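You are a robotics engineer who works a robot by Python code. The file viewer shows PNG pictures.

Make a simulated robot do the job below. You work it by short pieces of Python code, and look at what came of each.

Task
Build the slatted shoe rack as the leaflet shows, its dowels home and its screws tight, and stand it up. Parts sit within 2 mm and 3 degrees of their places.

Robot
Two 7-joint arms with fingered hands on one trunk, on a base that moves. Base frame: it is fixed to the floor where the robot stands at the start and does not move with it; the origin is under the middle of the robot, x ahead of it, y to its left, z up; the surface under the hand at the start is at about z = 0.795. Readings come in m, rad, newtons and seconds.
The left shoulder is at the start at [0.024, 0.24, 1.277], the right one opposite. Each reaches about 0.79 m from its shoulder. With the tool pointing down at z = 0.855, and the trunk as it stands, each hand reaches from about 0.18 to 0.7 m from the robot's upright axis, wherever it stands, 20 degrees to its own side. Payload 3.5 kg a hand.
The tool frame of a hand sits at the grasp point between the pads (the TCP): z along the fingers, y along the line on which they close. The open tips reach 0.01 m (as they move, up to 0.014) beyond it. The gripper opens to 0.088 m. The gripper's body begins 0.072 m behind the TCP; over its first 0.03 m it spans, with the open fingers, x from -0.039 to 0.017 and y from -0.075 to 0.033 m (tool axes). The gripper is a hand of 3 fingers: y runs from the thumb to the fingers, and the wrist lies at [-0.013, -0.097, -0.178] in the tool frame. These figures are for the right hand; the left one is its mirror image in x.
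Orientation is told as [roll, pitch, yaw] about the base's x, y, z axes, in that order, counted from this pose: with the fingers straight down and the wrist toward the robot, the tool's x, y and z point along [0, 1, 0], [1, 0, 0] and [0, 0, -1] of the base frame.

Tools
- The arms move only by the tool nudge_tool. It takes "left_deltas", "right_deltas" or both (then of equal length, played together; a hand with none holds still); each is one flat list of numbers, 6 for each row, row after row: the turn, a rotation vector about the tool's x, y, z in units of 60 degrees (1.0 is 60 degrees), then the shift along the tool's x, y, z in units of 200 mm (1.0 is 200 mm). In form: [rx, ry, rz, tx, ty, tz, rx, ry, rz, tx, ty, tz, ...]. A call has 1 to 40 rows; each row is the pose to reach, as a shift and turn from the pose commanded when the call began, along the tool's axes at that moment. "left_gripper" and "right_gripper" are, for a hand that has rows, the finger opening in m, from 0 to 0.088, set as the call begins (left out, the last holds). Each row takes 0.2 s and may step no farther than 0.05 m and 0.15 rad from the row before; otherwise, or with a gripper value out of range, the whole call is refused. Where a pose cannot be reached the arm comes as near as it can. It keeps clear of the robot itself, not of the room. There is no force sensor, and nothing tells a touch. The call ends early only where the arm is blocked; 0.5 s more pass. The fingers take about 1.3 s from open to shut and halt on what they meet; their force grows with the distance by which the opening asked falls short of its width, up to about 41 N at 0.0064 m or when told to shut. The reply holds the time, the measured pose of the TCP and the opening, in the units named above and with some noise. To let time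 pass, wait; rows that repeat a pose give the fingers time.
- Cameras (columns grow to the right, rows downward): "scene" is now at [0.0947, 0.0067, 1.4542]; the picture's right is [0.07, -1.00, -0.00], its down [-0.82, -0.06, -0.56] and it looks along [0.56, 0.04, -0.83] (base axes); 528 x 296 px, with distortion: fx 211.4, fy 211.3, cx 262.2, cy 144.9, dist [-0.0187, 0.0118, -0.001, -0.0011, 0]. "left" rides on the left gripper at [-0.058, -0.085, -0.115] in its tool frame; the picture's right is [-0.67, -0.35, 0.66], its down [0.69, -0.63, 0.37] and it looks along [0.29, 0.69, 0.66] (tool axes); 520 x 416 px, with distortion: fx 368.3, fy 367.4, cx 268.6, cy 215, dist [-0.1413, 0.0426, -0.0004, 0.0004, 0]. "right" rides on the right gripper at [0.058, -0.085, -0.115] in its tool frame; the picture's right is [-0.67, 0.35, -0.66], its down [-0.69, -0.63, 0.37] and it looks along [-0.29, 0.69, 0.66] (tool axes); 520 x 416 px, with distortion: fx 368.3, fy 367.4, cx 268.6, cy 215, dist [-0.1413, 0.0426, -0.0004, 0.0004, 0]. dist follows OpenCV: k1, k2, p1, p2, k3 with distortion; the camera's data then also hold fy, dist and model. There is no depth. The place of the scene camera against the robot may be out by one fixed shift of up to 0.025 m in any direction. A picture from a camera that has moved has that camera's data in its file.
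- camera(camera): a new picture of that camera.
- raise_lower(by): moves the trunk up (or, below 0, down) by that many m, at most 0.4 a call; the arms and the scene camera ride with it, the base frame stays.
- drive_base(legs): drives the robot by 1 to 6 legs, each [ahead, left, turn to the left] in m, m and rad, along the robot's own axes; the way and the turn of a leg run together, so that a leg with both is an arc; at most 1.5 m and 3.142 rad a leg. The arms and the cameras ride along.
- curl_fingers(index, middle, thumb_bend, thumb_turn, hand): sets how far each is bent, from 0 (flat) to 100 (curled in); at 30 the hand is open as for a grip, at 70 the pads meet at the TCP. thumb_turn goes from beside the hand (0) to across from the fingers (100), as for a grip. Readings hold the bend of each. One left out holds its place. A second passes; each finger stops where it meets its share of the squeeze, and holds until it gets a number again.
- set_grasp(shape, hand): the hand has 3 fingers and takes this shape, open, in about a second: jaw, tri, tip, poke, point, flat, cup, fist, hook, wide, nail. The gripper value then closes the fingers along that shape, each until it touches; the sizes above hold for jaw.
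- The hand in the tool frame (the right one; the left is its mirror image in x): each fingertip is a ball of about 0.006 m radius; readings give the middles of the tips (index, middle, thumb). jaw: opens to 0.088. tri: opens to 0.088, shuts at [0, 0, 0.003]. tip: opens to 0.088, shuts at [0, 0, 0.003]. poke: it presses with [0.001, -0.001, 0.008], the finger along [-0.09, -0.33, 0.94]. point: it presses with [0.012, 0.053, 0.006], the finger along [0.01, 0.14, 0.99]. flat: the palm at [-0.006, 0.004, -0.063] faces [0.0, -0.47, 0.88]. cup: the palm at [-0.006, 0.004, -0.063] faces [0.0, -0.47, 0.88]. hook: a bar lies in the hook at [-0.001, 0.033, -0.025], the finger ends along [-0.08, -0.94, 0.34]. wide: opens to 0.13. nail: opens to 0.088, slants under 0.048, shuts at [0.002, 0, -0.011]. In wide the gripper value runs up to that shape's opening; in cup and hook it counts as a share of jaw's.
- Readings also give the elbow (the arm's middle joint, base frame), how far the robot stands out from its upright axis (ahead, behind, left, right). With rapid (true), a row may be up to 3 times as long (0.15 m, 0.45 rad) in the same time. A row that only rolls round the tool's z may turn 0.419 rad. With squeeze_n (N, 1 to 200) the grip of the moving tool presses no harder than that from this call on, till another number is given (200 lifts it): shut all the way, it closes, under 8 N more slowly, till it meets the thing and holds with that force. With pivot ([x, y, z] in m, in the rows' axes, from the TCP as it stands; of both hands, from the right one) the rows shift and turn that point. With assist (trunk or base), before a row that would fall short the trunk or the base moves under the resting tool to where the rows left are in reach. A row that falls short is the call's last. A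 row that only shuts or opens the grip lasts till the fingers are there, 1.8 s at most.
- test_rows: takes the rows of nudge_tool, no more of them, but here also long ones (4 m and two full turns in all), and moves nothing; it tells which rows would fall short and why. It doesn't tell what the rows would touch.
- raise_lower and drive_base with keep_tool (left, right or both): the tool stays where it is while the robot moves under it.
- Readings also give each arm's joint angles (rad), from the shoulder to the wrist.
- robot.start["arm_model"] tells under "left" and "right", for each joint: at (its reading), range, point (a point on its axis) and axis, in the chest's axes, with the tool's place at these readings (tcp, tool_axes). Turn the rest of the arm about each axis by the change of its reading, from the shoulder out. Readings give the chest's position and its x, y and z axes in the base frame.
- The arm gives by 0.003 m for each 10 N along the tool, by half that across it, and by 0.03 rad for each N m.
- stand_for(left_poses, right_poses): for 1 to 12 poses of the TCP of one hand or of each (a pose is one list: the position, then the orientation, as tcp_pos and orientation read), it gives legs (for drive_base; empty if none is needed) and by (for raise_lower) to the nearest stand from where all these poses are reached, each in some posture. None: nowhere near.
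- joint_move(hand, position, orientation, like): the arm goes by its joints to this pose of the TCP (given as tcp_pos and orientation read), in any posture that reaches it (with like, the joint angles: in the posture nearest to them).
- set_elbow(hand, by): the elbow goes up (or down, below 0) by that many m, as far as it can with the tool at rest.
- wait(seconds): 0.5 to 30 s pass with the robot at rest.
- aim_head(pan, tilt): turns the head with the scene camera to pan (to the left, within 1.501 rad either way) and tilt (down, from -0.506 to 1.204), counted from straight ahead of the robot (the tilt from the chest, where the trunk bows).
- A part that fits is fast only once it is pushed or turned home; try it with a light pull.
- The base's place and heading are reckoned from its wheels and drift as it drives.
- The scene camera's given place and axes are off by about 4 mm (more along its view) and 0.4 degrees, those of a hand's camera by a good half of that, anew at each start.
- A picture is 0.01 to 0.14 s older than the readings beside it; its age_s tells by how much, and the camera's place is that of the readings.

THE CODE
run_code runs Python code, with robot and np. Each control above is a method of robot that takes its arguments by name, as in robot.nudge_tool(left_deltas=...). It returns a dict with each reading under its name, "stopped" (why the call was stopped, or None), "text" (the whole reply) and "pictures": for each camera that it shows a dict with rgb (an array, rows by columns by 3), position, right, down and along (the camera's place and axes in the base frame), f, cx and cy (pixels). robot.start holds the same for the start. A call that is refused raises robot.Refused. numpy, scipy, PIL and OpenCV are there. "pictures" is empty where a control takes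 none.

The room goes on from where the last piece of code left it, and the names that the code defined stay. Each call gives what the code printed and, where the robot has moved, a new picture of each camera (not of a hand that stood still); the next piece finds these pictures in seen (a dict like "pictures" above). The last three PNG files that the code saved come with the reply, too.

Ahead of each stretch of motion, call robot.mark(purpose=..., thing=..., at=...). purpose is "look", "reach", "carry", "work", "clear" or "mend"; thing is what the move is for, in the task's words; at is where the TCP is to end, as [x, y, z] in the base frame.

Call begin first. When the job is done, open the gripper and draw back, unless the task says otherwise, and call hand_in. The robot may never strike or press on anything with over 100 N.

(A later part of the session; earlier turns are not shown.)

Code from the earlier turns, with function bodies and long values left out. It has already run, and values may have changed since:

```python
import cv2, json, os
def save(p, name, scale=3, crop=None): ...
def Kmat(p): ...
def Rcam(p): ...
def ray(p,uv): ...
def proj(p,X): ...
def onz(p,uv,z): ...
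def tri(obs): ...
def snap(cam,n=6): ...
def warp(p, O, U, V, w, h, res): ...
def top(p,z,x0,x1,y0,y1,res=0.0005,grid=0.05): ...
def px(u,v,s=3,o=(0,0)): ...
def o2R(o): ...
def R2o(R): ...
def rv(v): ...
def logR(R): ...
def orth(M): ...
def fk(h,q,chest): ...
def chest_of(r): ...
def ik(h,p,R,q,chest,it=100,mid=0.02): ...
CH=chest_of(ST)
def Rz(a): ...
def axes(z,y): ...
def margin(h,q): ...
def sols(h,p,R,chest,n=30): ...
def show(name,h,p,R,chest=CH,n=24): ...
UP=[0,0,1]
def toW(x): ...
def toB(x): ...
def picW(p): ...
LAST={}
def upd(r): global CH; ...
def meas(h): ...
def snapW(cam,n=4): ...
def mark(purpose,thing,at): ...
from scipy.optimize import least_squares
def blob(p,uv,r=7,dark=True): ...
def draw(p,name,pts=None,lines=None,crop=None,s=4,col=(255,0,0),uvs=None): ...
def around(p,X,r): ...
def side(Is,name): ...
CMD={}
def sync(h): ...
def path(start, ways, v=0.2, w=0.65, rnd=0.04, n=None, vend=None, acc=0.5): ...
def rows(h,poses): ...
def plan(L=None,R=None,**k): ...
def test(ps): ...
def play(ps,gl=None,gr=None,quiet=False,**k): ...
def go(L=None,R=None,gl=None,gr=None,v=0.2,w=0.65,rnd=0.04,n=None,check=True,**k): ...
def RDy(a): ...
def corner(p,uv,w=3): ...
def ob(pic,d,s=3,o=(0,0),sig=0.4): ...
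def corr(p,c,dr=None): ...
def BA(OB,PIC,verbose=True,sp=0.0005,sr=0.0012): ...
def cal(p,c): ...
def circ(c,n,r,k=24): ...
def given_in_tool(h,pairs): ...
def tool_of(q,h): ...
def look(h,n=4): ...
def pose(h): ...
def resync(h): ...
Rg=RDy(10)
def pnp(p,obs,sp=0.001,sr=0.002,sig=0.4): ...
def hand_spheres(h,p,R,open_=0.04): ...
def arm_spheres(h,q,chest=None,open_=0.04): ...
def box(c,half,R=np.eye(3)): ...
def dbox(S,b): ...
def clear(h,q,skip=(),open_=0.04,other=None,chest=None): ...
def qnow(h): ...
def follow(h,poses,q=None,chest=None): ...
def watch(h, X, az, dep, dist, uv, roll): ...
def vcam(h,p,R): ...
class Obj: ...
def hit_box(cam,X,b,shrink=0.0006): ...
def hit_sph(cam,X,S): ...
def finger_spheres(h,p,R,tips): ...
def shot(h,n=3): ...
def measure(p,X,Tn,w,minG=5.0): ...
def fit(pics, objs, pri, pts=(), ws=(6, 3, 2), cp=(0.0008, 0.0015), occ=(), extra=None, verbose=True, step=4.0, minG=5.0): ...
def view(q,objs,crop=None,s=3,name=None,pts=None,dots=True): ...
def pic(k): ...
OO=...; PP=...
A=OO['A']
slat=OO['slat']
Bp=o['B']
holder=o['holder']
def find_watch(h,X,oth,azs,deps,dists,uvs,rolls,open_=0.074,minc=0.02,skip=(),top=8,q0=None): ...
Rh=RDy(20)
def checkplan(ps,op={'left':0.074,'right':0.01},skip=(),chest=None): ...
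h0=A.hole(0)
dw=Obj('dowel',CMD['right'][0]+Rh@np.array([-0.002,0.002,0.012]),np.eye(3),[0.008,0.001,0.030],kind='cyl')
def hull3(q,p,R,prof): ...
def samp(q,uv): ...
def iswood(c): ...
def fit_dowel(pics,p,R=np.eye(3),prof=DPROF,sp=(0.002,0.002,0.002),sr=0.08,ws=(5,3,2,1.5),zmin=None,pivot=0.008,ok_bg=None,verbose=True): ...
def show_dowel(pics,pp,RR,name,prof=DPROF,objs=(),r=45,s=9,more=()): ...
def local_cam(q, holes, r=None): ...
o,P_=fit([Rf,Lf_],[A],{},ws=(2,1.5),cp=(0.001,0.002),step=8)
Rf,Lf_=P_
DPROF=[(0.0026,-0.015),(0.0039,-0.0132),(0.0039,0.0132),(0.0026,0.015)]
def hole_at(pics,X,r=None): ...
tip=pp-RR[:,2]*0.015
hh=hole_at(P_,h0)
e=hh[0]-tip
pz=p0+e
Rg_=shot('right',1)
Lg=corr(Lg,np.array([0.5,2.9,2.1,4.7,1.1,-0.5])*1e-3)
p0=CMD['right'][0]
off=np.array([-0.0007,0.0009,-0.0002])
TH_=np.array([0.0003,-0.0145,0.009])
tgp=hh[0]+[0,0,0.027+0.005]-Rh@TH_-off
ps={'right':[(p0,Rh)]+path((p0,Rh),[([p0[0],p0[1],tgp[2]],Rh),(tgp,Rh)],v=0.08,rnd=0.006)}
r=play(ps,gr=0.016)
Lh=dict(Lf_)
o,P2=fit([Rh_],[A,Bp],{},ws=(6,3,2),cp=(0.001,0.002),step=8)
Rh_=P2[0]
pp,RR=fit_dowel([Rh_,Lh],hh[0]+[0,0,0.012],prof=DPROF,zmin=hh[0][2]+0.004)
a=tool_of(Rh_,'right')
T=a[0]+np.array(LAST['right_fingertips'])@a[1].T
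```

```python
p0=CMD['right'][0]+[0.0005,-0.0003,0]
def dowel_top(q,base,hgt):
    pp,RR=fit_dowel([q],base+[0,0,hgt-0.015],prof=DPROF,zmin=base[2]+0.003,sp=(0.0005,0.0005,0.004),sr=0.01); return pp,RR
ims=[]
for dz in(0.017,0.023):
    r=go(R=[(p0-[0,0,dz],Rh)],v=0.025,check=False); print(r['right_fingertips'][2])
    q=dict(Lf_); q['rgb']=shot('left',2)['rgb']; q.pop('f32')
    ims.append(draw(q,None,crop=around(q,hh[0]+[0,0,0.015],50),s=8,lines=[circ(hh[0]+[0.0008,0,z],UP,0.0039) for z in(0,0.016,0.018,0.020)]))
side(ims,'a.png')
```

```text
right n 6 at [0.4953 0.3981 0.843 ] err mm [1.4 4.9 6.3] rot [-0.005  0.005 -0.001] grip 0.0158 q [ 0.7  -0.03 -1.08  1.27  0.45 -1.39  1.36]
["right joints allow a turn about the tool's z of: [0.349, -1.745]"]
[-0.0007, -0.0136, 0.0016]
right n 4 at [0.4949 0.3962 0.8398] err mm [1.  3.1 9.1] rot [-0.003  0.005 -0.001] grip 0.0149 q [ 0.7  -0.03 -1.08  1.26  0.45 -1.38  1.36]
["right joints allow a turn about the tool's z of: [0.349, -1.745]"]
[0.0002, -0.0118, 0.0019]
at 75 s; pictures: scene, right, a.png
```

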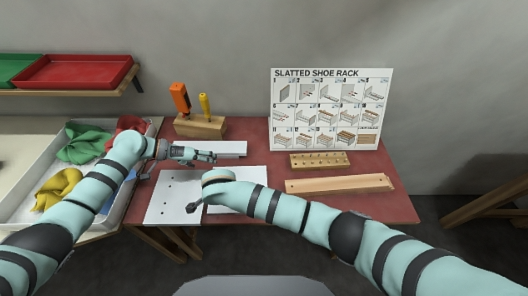

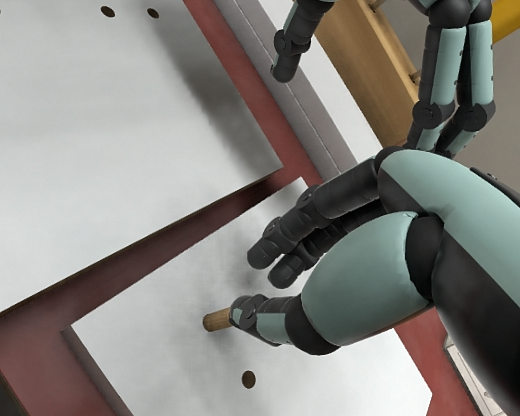

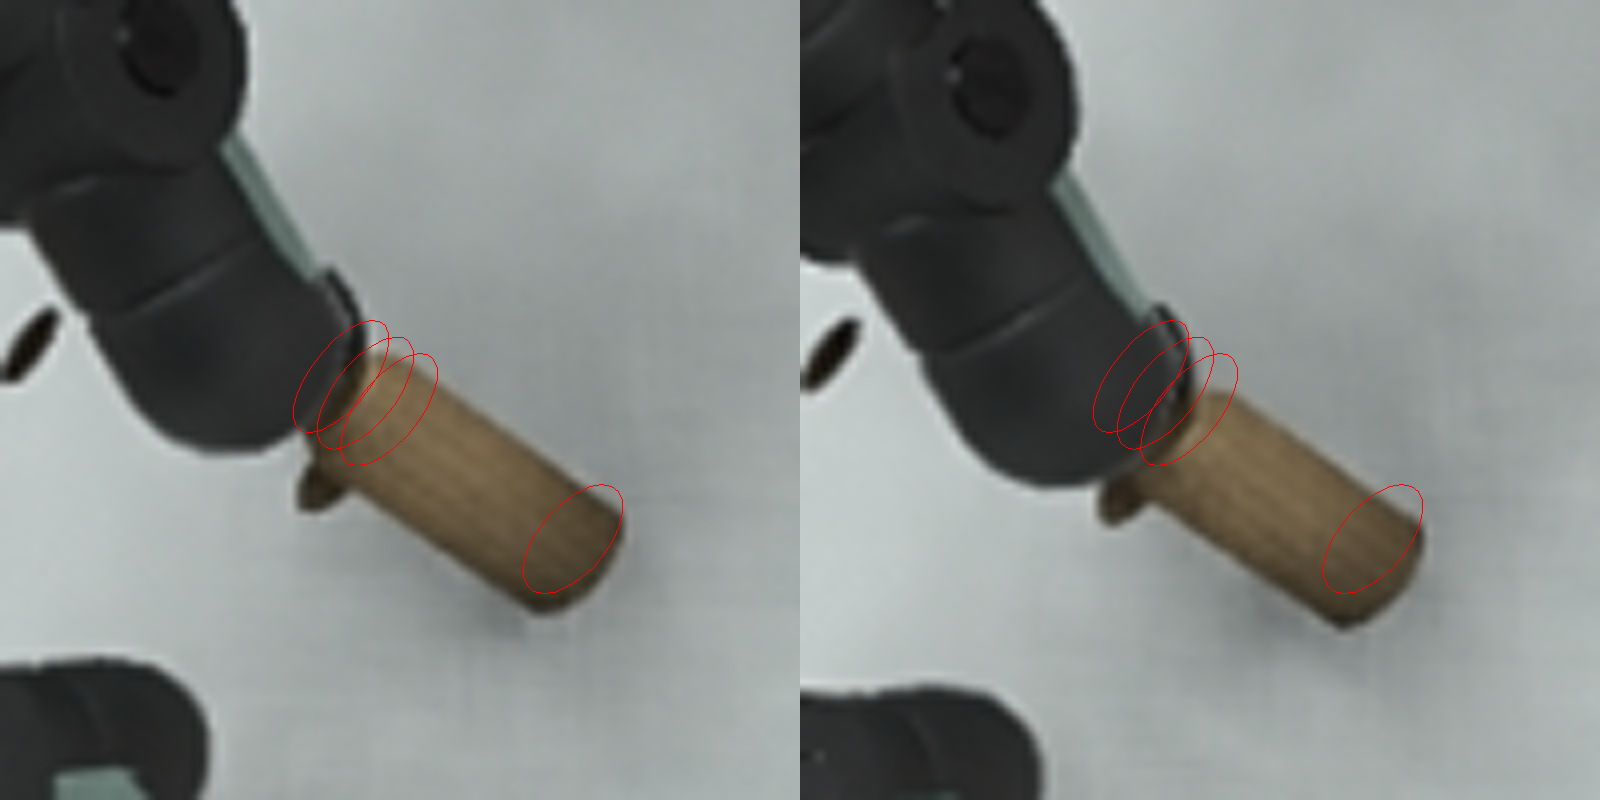

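```python
r=go(R=[(p0-[0,0,0.028],Rh)],v=0.025,check=False); print(r['right_fingertips'][2])
q=dict(Lf_); q['rgb']=shot('left',1)['rgb']; q.pop('f32')
I1=draw(q,None,crop=around(q,hh[0]+[0,0,0.015],50),s=8)
mark('clear','dowel',p0+[0,0,0.004])
r=go(R=[(p0+[0,0,0.004],Rh)],v=0.1,check=False)
def reuse(q,h,n=2):
    k=dict(q); s=shot(h,n); k['rgb']=s['rgb']; k['S']=s['S']; k.pop('f32',None); k.pop('uvs',None); return k
Ri=shot('right',2); Ri['not']={('A','h0')}; Li=reuse(Lf_,'left'); Li['not']={('A','h0'),('A','h1')}
o,P2=fit([Ri,Li],[A,Bp],{'A':[.002,.002,0,0,0,.01,0,0,0]},ws=(6,3,2),cp=(0.001,0.002),step=6)
pp,RR=fit_dowel(P2,o['A'].hole(0)+[0,0,0.002],prof=DPROF,zmin=hh[0][2]+0.004); print('top',(pp+RR[:,2]*0.015-o['A'].hole(0))*1e3,RR[:,2])
show_dowel(P2,pp,RR,'a.png',prof=DPROF,objs=[o['A']],r=60,s=7); I1.save('b.png')
side([view(q,o,s=1.8) for q in P2],'c.png')
```

```text
right n 4 at [0.4941 0.399  0.841 ] err mm [ 0.3  5.8 15.3] rot [0.001 0.01  0.003] grip 0.0141 q [ 0.71 -0.04 -1.08  1.25  0.45 -1.37  1.35]
["right joints allow a turn about the tool's z of: [0.349, -1.571]"]
[-0.0008, -0.013, 0.0037]
right n 5 at [0.4954 0.3947 0.8556] err mm [ 1.6  1.5 -2.1] rot [-0.006 -0.    -0.002] grip 0.0168 q [ 0.7  -0.02 -1.07  1.34  0.47 -1.45  1.38]
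["right joints allow a turn about the tool's z of: [0.349, -1.745]"]
n 268 rms px 0.21
  A p [0.5184 0.329  0.8031] z-axis [0. 0. 1.] x-axis [0.9996 0.0296 0.    ] dim [170. 190.  18.] | d [ 1.9  0.   0.   0.   0.  -8.6] sd [0.2 0.1 0.  0.  0.  1.6 0.  0.  0. ]
  cam right [ 0.5  0.1 -0.3 -0.5  2.2  0.9]
  cam left [ 0.1  0.   0.  -1.2 -1.9  0.1]
dowel n [53, 59] rms 0.19 sd [ 0.   0.   0.1 11.6 10.5]
top [-0.9347 -0.8268 17.8481] [0.0035 0.007  1.    ]
at 79 s; pictures: scene, right, a.png, b.png, c.png
```

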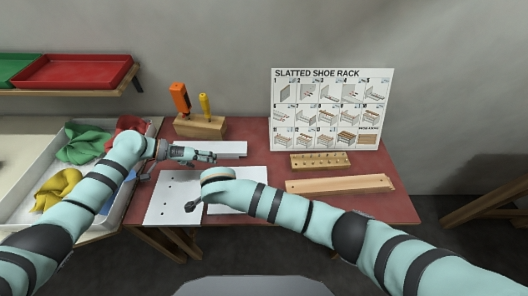

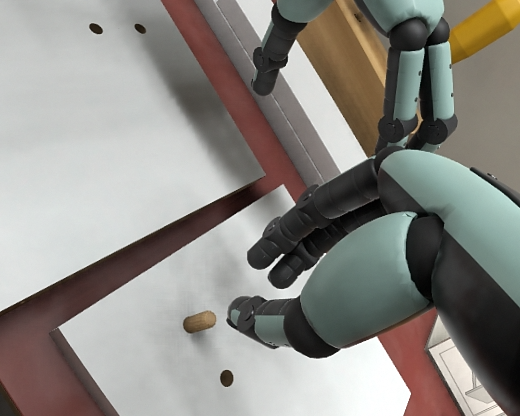

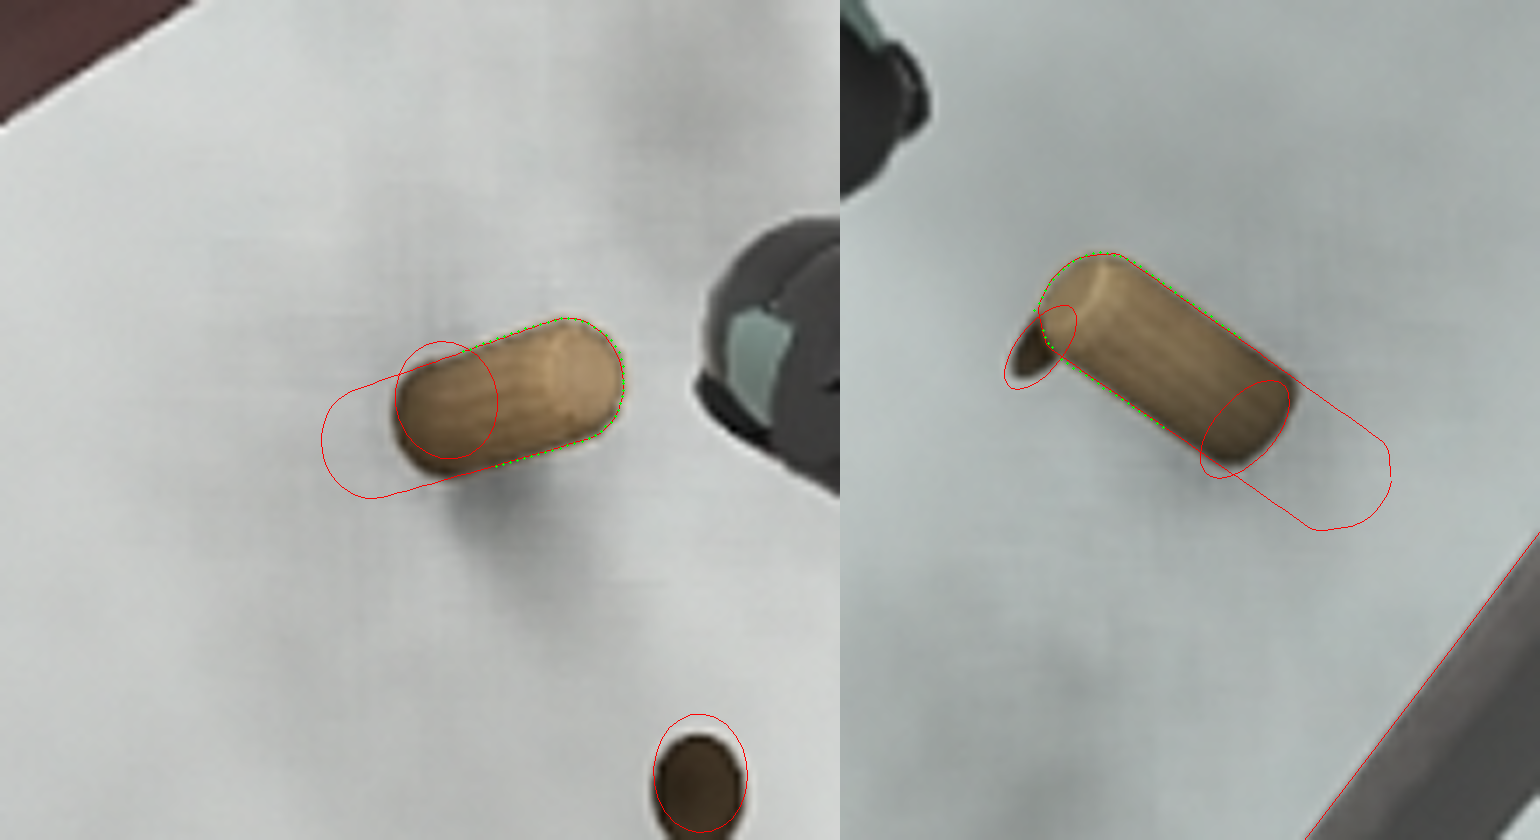

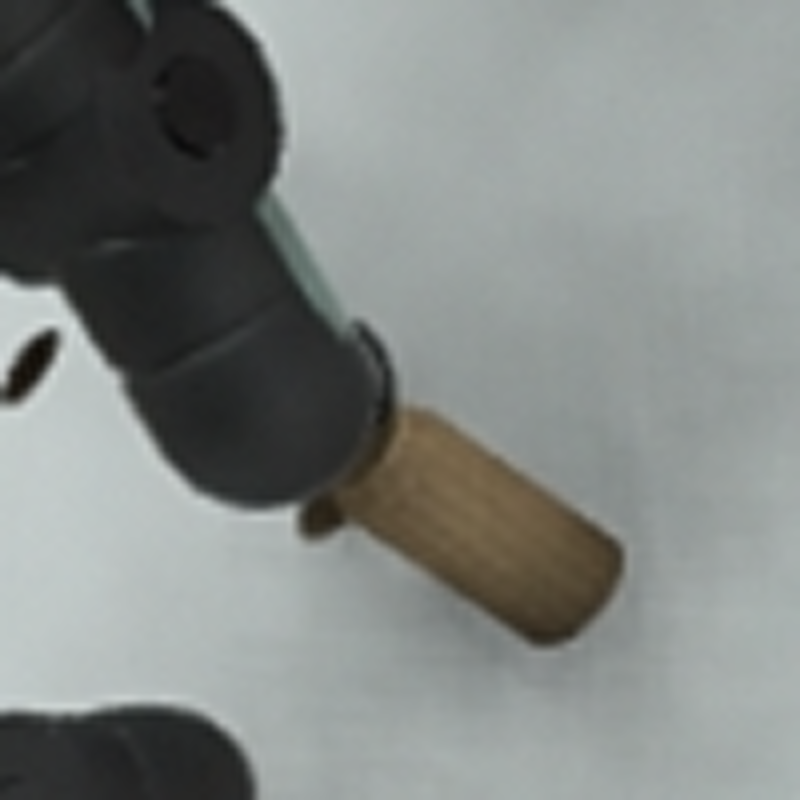

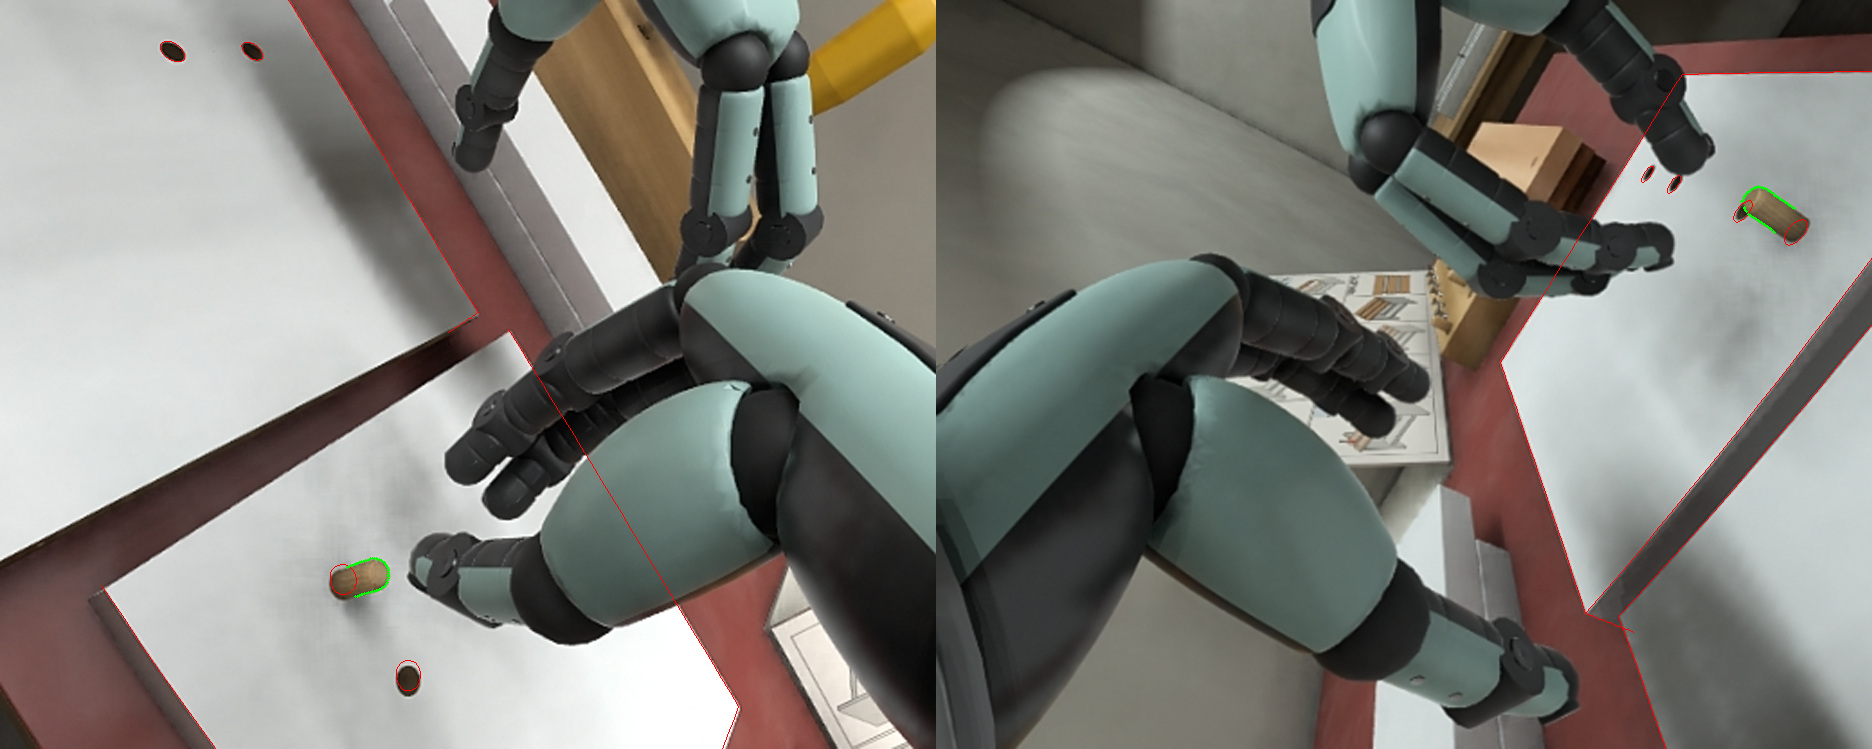

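```python
def handcol(q):
    if 'hc' not in q:
        f=cv2.GaussianBlur(q['rgb'].astype(np.float32),(0,0),0.8); R_,G_,B2=f[...,0],f[...,1],f[...,2]
        m=((f.max(2)<68)&(np.abs(R_-B2)<13)&(R_-G_<16))|((G_>R_+11)&(G_>B2-8))
        m=cv2.morphologyEx(m.astype(np.uint8),cv2.MORPH_OPEN,np.ones((3,3),np.uint8)); q['hc']=cv2.dilate(m,cv2.getStructuringElement(cv2.MORPH_ELLIPSE,(11,11)))>0
    return q['hc']
def shot(h,n=3):
    q=look(h,n); q['cam']=h; S=[]
    for k in('left','right'):
        m=tool_of(q,k) if k==h else meas(k)
        S.append(finger_spheres(k,m[0],m[1],LAST[k+'_fingertips']))
        if k!=h: S.append(arm_spheres(k,qnow(k))[9:])
    S=np.concatenate(S); q['cmd']={k:CMD[k] for k in CMD}; q['tips']={k:np.array(LAST[k+'_fingertips']) for k in CMD}
    S1_=S.copy(); S1_[:,3]*=1.25; S2_=S.copy(); S2_[:,3]*=0.55; hc=handcol(q); cam=q['position']
    def mask(o,tag,X,uv):
        u=np.clip(uv[:,0].round().astype(int),0,hc.shape[1]-1); v=np.clip(uv[:,1].round().astype(int),0,hc.shape[0]-1)
        return (hit_sph(cam,X,S1_)&hc[v,u])|hit_sph(cam,X,S2_)
    q['mask']=mask; return q
def reuse(q,h,n=2):
    k=shot(h,n)
    for a in('position','right','down','along'): k[a]=q[a]
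    return k
def settle(h,q):
    a=tool_of(q,h); print(h,'true-cmd mm',((a[0]-CMD[h][0])*1e3).round(1),'mrad',(logR(a[1]@CMD[h][1].T)*1e3).round(1)); CMD[h]=(a[0],CMD[h][1]); return a
A=o['A']
def slot(i): return holder.W(([-0.015,0.09-0.03*i,0.0135] if i<7 else [0.015,0.09-0.03*(i-7),0.0135]))
GR=np.array([-0.002,0.0022,0.0105])   # mouth of the block's hole in the tool frame at the grasp
holder.p=holder.p+[0.0012,0,0]; holder.R=Rz(-0.012)@holder.R
def over_slot(i,via,**k):
    tg=slot(i)-Rg@GR+[0,0,0.022]; mark('reach','dowel' if i<8 else 'screw',tg-[0,0,0.022])
    ps=plan(R=via+[(tg+[0,0,0.012],Rg),(tg,Rg)],**k); checkplan(ps,op={'left':0.074,'right':0.016}); return ps
def see_holder(name='a.png'):
    global holder
    q=shot('right',2); o,P=fit([q],[holder,slat],{'holder':[.003,.003,0,0,0,.03,0,0,0]},ws=(8,5,3,2),cp=(0.001,0.002),step=5)
    holder=o['holder']; settle('right',P[0]); view(P[0],o,crop=(100,150,520,416),s=3.5,name=name,pts=[slot(i) for i in range(14)]); return P[0]
ps=over_slot(7,[(CMD['right'][0]+[0.01,-0.05,0.025],Rh)],v=0.25)
play(ps); q=see_holder()
```

```text
right ik err 0.0002 max dq [0.02 0.1  0.05 0.1  0.05 0.09 0.07] end [ 0.71  0.5  -0.85  1.32  0.73 -1.1   1.01] [(22, 'ot'), (32, 'ot'), (59, 'A'), (55, 'A'), (50, 'sl'), (32, 'sl'), (22, 'ho'), (17, 'ho'), (8, 'ho')]
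every row is in reach
right n 9 at [0.6329 0.1385 0.854 ] err mm [ 1.  2. -0.] rot [-0.007 -0.004 -0.003] grip 0.0168 q [ 0.7   0.49 -0.83  1.33  0.71 -1.12  1.02]
["right joints allow a turn about the tool's z of: [1.571, -1.396]"]
n 67 rms px 0.06
  holder p [0.6267 0.0431 0.808 ] z-axis [0. 0. 1.] x-axis [0.9982 0.0606 0.    ] dim [ 60.1 209.9  27. ] | d [ 1.7 -1.   0.   0.   0.  -0.9] sd [1.  1.  0.  0.  0.  2.6 0.  0.  0. ]
  cam right [-0.2  0.  -0.1 -0.1  0.  -0.1]
right true-cmd mm [1.3 0.2 0.6] mrad [-3.6 -5.9 -3.5]
at 81 s; pictures: scene, right, a.png
```

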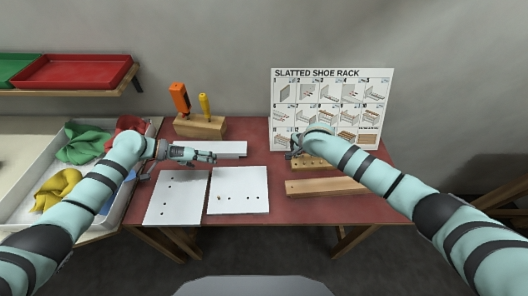

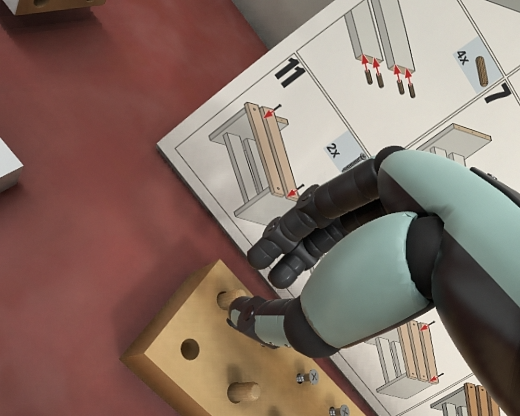

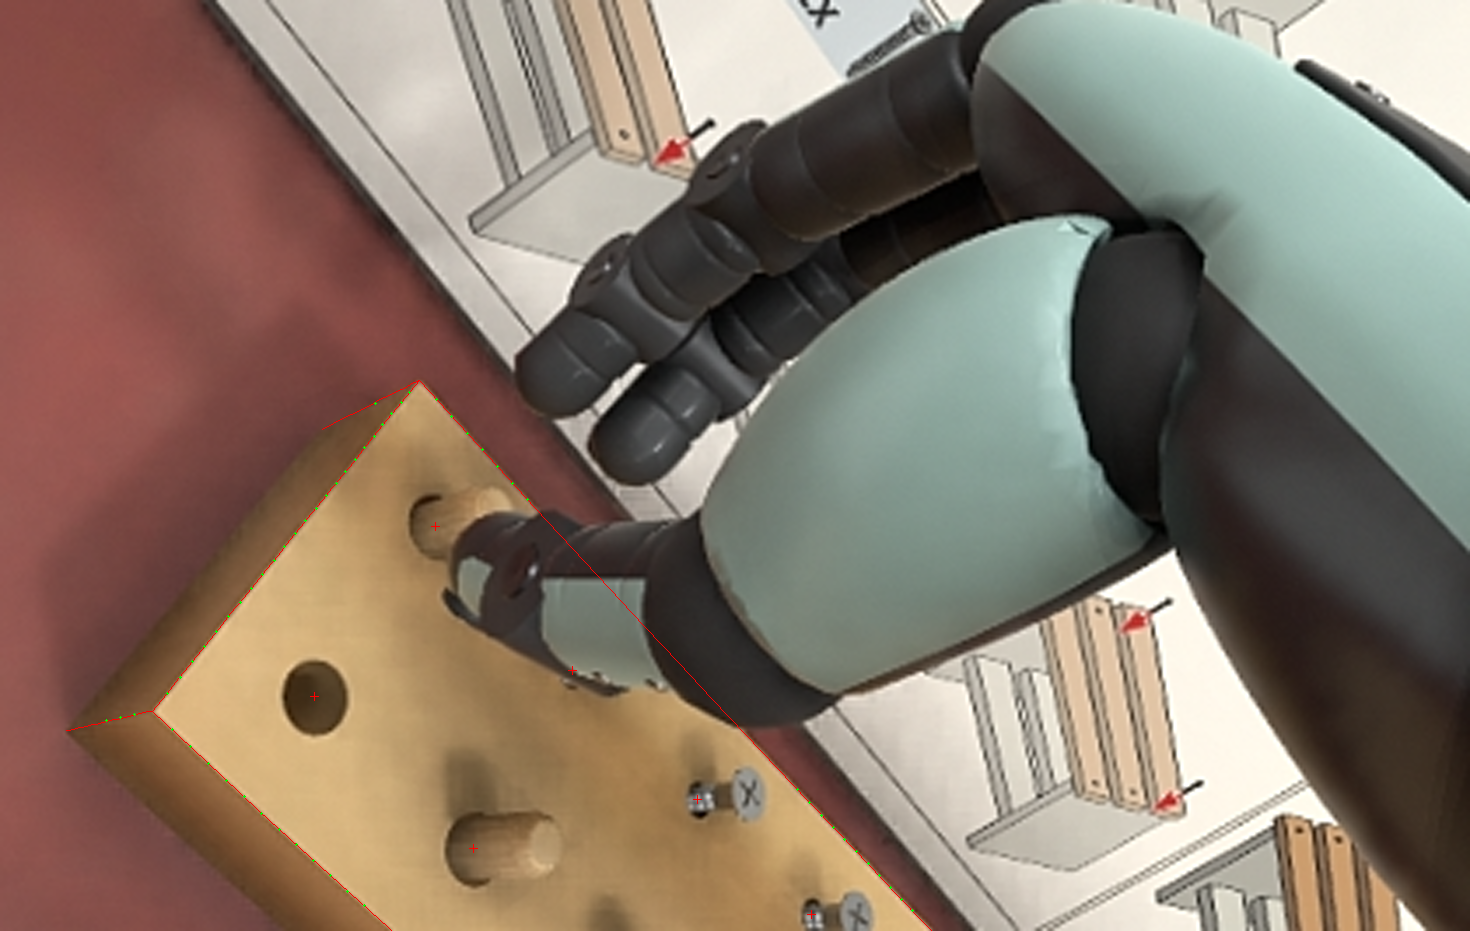

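```python
def grab(i,w=0.003):
    tg=slot(i)-Rg@GR; mark('reach','dowel',tg)
    go(R=[(tg,Rg)],v=0.06,quiet=True)
    r=play({'right':[CMD['right']]},gr=w,squeeze_n=4); print(r['right_fingertips'])
    return r
grab(7); draw(look('right',1),'a.png',crop=(190,220,330,350),s=6)
qs=[ik('right',A.hole(1)+[0,0,0.035],Rh,qnow('right'),CH)[0]]
res=find_watch('left',A.hole(1)+[0,0,0.01],[arm_spheres('right',q,open_=0.005) for q in qs],(-110,-72),(28,),(.22,.24),((450,110),),(10,25,35))
```

```text
["right joints allow a turn about the tool's z of: [1.396, -1.222]"]
right n 1 at [0.6342 0.1362 0.8327] err mm [0.5 0.7 0.7] rot [-0.004 -0.003  0.   ] grip 0.0059 q [ 0.71  0.47 -0.88  1.25  0.68 -1.03  1.  ]
["right joints allow a turn about the tool's z of: [1.396, -1.222]"]
[[0.0049, 0.0076, 0.0033], [-0.0085, 0.0067, 0.0031], [0.0002, -0.0076, 0.0019]]
(-110, 28, 0.24, (450, 110), 35) [0.5939 0.4136 0.8973] [ 0.2  -0.53 -0.83] [ 0.75  0.42 -0.36  0.72  2.34 -1.79 -1.64] (0.043, 'other')
(-110, 28, 0.22, (450, 110), 35) [0.5879 0.397  0.8879] [ 0.2  -0.53 -0.83] [ 0.73  0.39 -0.37  0.75  2.31 -1.74 -1.65] (0.032, 'other')
(-110, 28, 0.22, (450, 110), 25) [0.593  0.4028 0.8744] [ 0.12 -0.47 -0.88] [ 0.79  0.37 -0.4   0.6   2.29 -1.72 -1.56] (0.038, 'A')
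(-110, 28, 0.24, (450, 110), 25) [0.5991 0.4194 0.8838] [ 0.12 -0.47 -0.88] [ 0.82  0.39 -0.39  0.56  2.32 -1.77 -1.56] (0.044, 'rails')
(-72, 28, 0.22, (450, 110), 35) [0.5415 0.4536 0.8879] [ 0.48 -0.29 -0.83] [ 0.16  0.54 -0.25  1.59  1.78 -0.96 -1.31] (0.039, 'other')
(-72, 28, 0.24, (450, 110), 35) [0.536  0.4704 0.8973] [ 0.48 -0.29 -0.83] [ 0.14  0.58 -0.22  1.63  1.82 -0.99 -1.3 ] (0.051, 'other')
(-72, 28, 0.24, (450, 110), 25) [0.5366 0.4781 0.8838] [ 0.38 -0.29 -0.88] [ 0.16  0.61 -0.25  1.58  1.82 -0.97 -1.15] (0.045, 'B')
(-72, 28, 0.22, (450, 110), 25) [0.542  0.4613 0.8744] [ 0.38 -0.29 -0.88] [ 0.18  0.57 -0.28  1.54  1.78 -0.94 -1.16] (0.036, 'B')
at 84 s; pictures: scene, right, a.png
```

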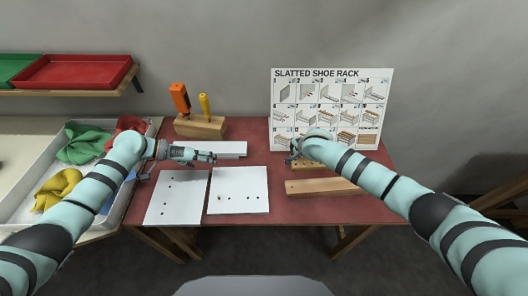

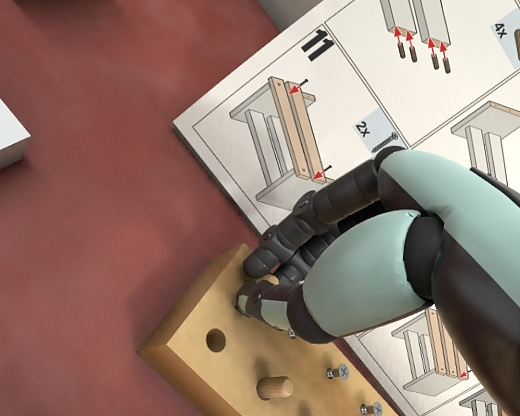

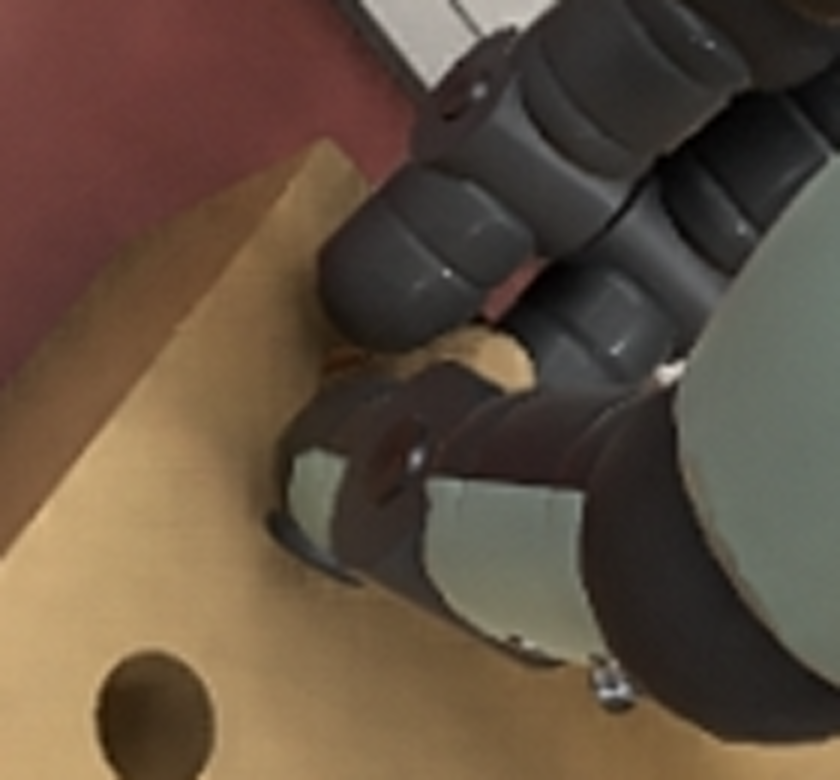

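```python
TIP=np.array([-0.0024,0.0016,0.0255])
def anchor(pics,X,rad=0.004):
    ob_=[(q,blob(q,proj(q,X)[0],int(rad*368/np.linalg.norm(X-q['position'])+3.5))) for q in pics]
    Xh,res_=tri(ob_); out=[]
    for q,uv in ob_:
        d=ray(q,uv)[0]; v=Xh-q['position']; k=dict(q); k['position']=q['position']+v-d*(v@d); out.append(k)
    print('hole',Xh,'moved',((Xh-X)*1e3).round(1),res_); return Xh,out
def aim_dowel(X,objs,pri,nots=(),name='a.png',occ=()):
    qs=[shot('right',2),shot('left',2)]
    for q in qs: q['not']=set(nots)
    o,P=fit(qs,objs,pri,ws=(8,5,3,2),cp=(0.001,0.002),step=6,occ=occ)
    Xh,P=anchor(P,X(o)); a=settle('right',P[0])
    pp,RR=fit_dowel(P,a[0]+a[1]@(TIP-[0,0,0.015]),prof=DPROF); tip=pp-RR[:,2]*0.015
    print('to hole mm',((Xh-tip)*1e3).round(2),'axis',RR[:,2],'tip in tool',a[1].T@(tip-a[0]))
    show_dowel(P,pp,RR,name,prof=DPROF,more=[circ(Xh,UP,0.004)]); return Xh,tip,RR,o,P
pw,Rw=res[-1][2],res[-1][3]
tg=A.hole(1)+[0,0,0.010]-Rh@TIP; p0=CMD['right'][0]
mark('carry','dowel',tg)
ps=plan(R=[(p0+[0,0,0.045],Rg),(tg+[0.015,-0.04,0.03],Rh),(tg,Rh)],L=[(pw,Rw)],v=0.18,rnd=0.02)
ps['right']=[(p0+[0,0,0.003],Rg),(p0+[0,0,0.011],Rg)]+path((p0+[0,0,0.011],Rg),[(p0+[0,0,0.05],Rg),(tg+[0.015,-0.04,0.03],Rh),(tg,Rh)],v=0.18,rnd=0.025,acc=0.4)
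ps['left']=path(CMD['left'],[(pw,Rw)],n=len(ps['right']))
checkplan(ps); play(ps)
Xh,tip,RR,o,P=aim_dowel(lambda o:o['A'].hole(1),[A,Bp],{'A':[.002,.002,0,0,0,.01,0,0,0]},nots=[('A','h0')])
side([view(q,o,s=1.8) for q in P],'b.png')
```

```text
left ik err 0.0002 max dq [0.04 0.01 0.01 0.05 0.04 0.06 0.06] end [ 0.18  0.63 -0.29  1.5   1.83 -0.96 -0.92] [(35, 'B'), (35, 'B'), (34, 'B'), (33, 'B'), (32, 'B'), (30, 'B'), (29, 'B'), (28, 'B'), (27, 'B'), (26, 'B'), (26, 'B'), (26, 'B'), (26, 'B')]
right ik err 0.0002 max dq [0.02 0.07 0.04 0.08 0.05 0.08 0.06] end [ 0.63  0.09 -1.09  1.48  0.47 -1.46  1.38] [(-10, 'ho'), (-3, 'ho'), (6, 'ho'), (29, 'ho'), (36, 'ho'), (41, 'sl'), (42, 'sl'), (57, 'A'), (57, 'A'), (56, 'A'), (46, 'A'), (31, 'A'), (26, 'A')]
every row is in reach
left n 13 at [0.534  0.49   0.8654] err mm [1.5 1.8 2.1] rot [ 0.002 -0.001 -0.005] grip 0.0736 q [ 0.2   0.66 -0.32  1.51  1.84 -0.93 -0.92]
right n 13 at [0.4789 0.362  0.8464] err mm [-1.3  2.3 -1.2] rot [-0.001 -0.001 -0.   ] grip 0.0015 q [ 0.62  0.09 -1.08  1.48  0.46 -1.46  1.38]
["left joints allow a turn about the tool's z of: [3.665, -1.571]", "right joints allow a turn about the tool's z of: [0.524, -2.094]"]
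n 369 rms px 0.24
  A p [0.5186 0.3289 0.8031] z-axis [0. 0. 1.] x-axis [0.9995 0.032  0.    ] dim [170. 190.  18.] | d [ 0.2 -0.1  0.   0.   0.   2.4] sd [0.2 0.1 0.  0.  0.  0.9 0.  0.  0. ]
  cam right [-0.6  0.7  0.2  1.9  0.1  1.7]
  cam left [ 0.9  1.6  1.   1.4 -1.7  0.6]
hole [0.4816 0.3577 0.8145] moved [-1.1 -0.1  2.3] [0.0006, 0.0006]
right true-cmd mm [-1.8  0.3 -1.9] mrad [ 0.4 -3.3 -0.8]
dowel n [33, 73] rms 0.32 sd [ 0.2  0.2  0.1 10.6  9.5]
to hole mm [ 1.13 -0.64 -4.46] axis [ 0.0816 -0.0442  0.9957] tip in tool [-0.0022  0.0013  0.0268]
at 87 s; pictures: scene, right, left, a.png, b.png
```

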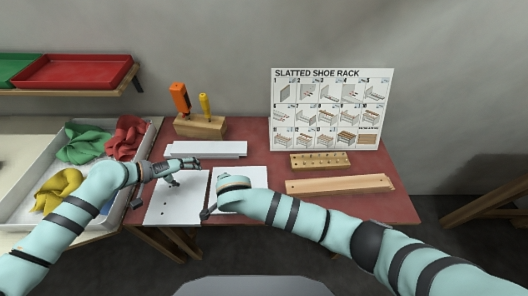

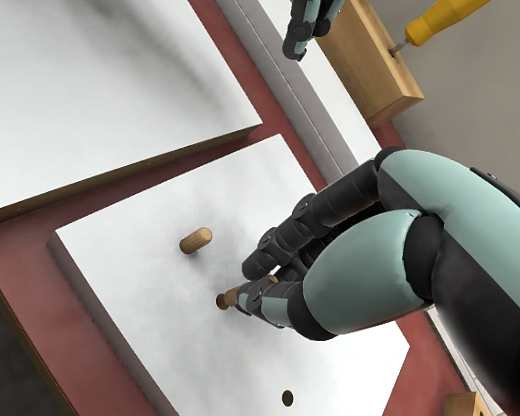

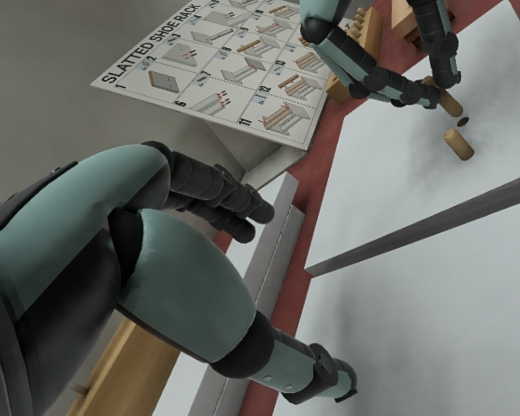

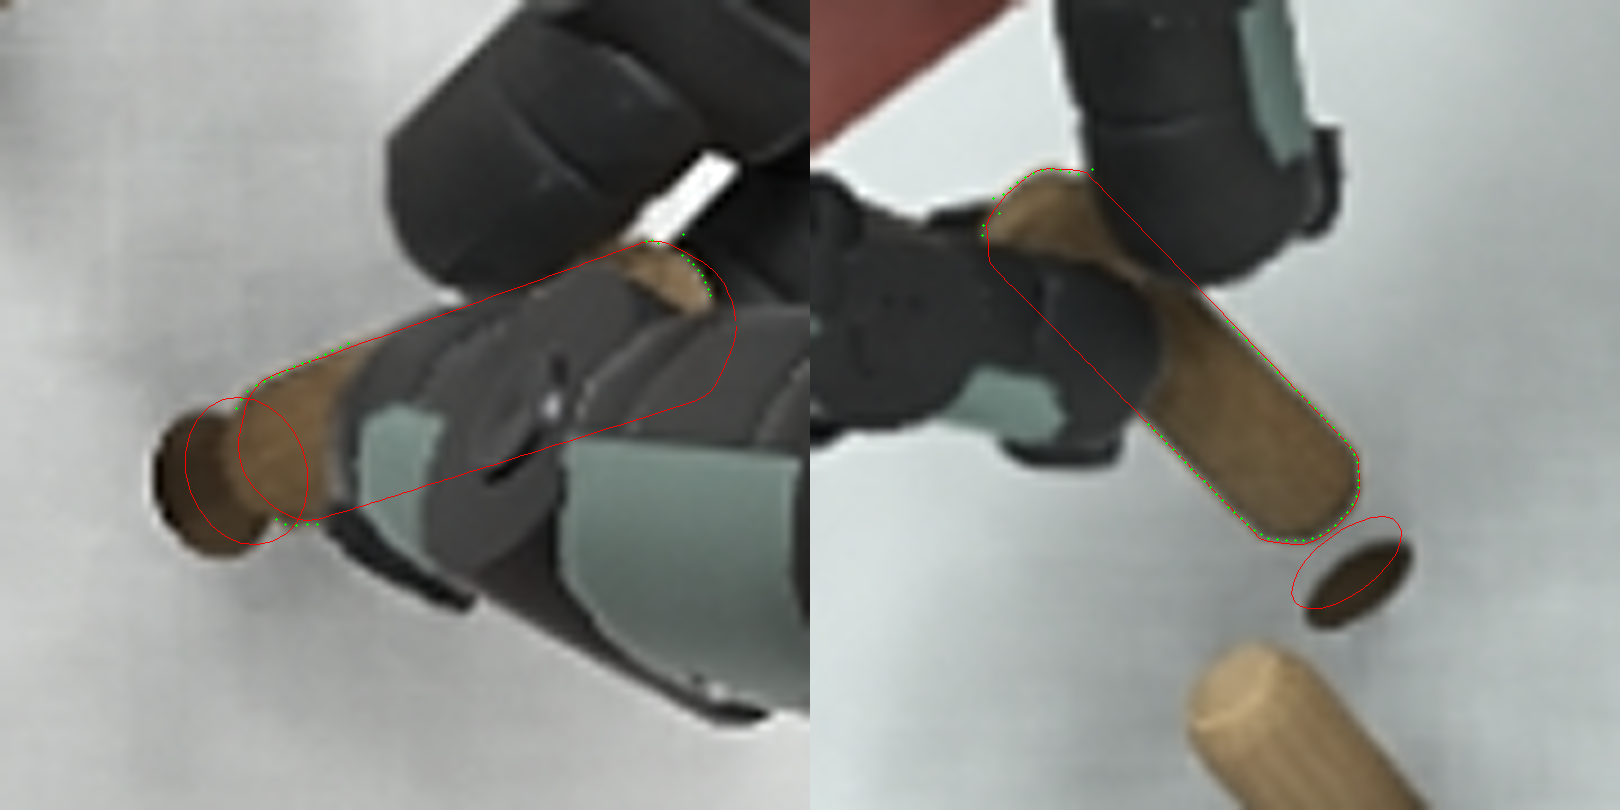

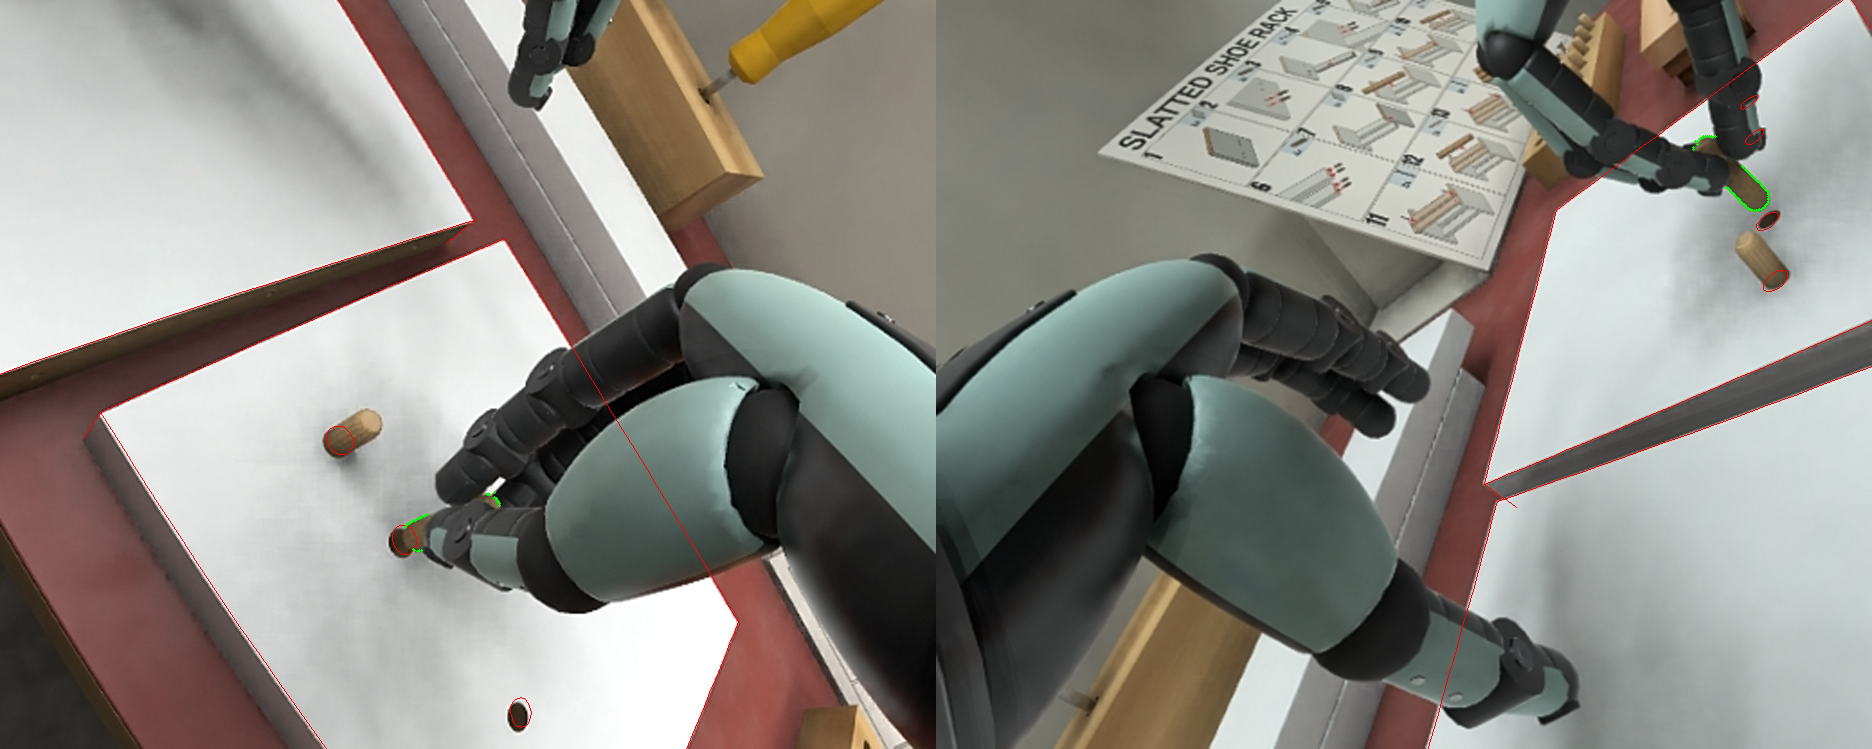

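```python
def rim(q,X,n=UP,rad=0.004,ws=(4,2.5,1.5),dl=30,bright=None):
    # image shift that puts the circle on the visible rim (dark inside, lighter outside)
    Cc=circ(X,n,rad,40); P_=Cc[:-1]; Tn=np.roll(P_,-1,0)-np.roll(P_,1,0); k=dict(q); samp(q,np.zeros((1,2))); k['f32']=q['f32']; sh=np.zeros(2)
    for w in ws:
        k['cx']=q['cx']+sh[0]; k['cy']=q['cy']+sh[1]
        m,nr,good,G=measure(k,P_,Tn*.1,w); uv=proj(k,P_); nr=nr*np.sign(((uv-proj(k,X))*nr).sum(1))[:,None]
        ci=samp(q,m-1.5*nr); co=samp(q,m+2*nr); ok=good&(co.mean(1)>ci.mean(1)+dl)&(ci.mean(1)<(bright or 75))
        if bright is None: ok&=~iswood(co)
        if ok.sum()<6: return None,0
        A_=np.c_[nr[ok],np.ones(ok.sum())]; b=((m-uv)*nr).sum(1)[ok]
        s=least_squares(lambda x:np.r_[A_@x-b,x[2]*2+0.3],np.zeros(3),loss='cauchy',f_scale=0.4); sh=sh+s.x[:2]
    return proj(q,X)[0]+sh,ok.sum()
# hole pattern from the early pictures
A0=OO['A']
for i in range(4):
    ob_=[(q,rim(q,A0.hole(i))[0]) for q in PP[:3]+[Rf,Lf_] if 8<proj(q,A0.hole(i))[0][0]<512 and 6<proj(q,A0.hole(i))[0][1]<410]
    ob_=[a for a in ob_ if a[1] is not None]
    print(i,[(((onz(q,uv,A0.hole(i)[2])[0]-A0.p)@A0.R)[:2]*1e3).round(1).tolist() for q,uv in ob_])
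HOLES=[([-0.036,y,0],UP,0.004) for y in(0.062,0.030,-0.030,-0.062)]
A.holes=HOLES; Bp.holes=HOLES
def anchor(pics,X,rad=0.004,**k):
    ob_=[(q,)+rim(q,X,rad=rad,**k) for q in pics]; good=[(q,uv) for q,uv,n in ob_ if uv is not None]
    Xh,res_=tri(good) if len(good)>1 else (onz(good[0][0],good[0][1],X[2])[0],0); out=[]
    for q,uv,n in ob_:
        k=dict(q)
        if uv is not None: d=ray(q,uv)[0]; v=Xh-q['position']; k['position']=q['position']+v-d*(v@d)
        out.append(k)
    print('hole',Xh,'moved',((Xh-X)*1e3).round(1),res_,[a[2] for a in ob_]); return Xh,out
Xh,tip,RR,o,P=aim_dowel(lambda o:o['A'].hole(1),[A,Bp],{'A':[.002,.002,0,0,0,.01,0,0,0],'B':[.001,.001,0,0,0,.003,0,0,0]},nots=[('A','h0')])
```

```text
0 [[-35.7, 62.1], [-35.8, 62.0], [-35.5, 61.9], [-35.0, 62.0], [-35.4, 61.9]]
1 [[-35.8, 29.8], [-35.9, 30.0], [-35.5, 29.9], [-35.1, 30.0], [-35.8, 30.0]]
2 [[-35.8, -30.1], [-35.6, -30.0], [-38.0, -33.4]]
3 [[-35.8, -62.1], [-35.6, -61.8]]
n 372 rms px 0.15
  A p [0.5186 0.329  0.8031] z-axis [0. 0. 1.] x-axis [0.9995 0.0324 0.    ] dim [170. 190.  18.] | d [ 0.2 -0.1  0.   0.   0.   2.8] sd [0.6 0.6 0.  0.  0.  1.4 0.  0.  0. ]
  B p [0.4937 0.5221 0.8031] z-axis [0. 0. 1.] x-axis [ 0.0055 -1.      0.    ] dim [170. 190.  18.] | d [-0.1 -0.   0.   0.   0.   0.3] sd [0.6 0.6 0.  0.  0.  1.4 0.  0.  0. ]
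  cam right [-0.8  0.8  0.3  2.1  0.7  1.6]
  cam left [ 1.   1.6  0.9  1.3 -1.9  0.4]
hole [0.4814 0.3578 0.8123] moved [-0.2  0.   0.1] [0.0001, 0.0001] [np.int64(30), np.int64(40)]
right true-cmd mm [ 0.4 -0.   0.2] mrad [ 0.3 -3.9 -0.8]
dowel n [38, 70] rms 0.19 sd [0.1 0.1 0.1 6.4 5.6]
to hole mm [ 1.49 -0.66 -6.69] axis [ 0.0844 -0.0132  0.9963] tip in tool [-0.0018  0.0004  0.027 ]
at 87 s; pictures: a.png
```

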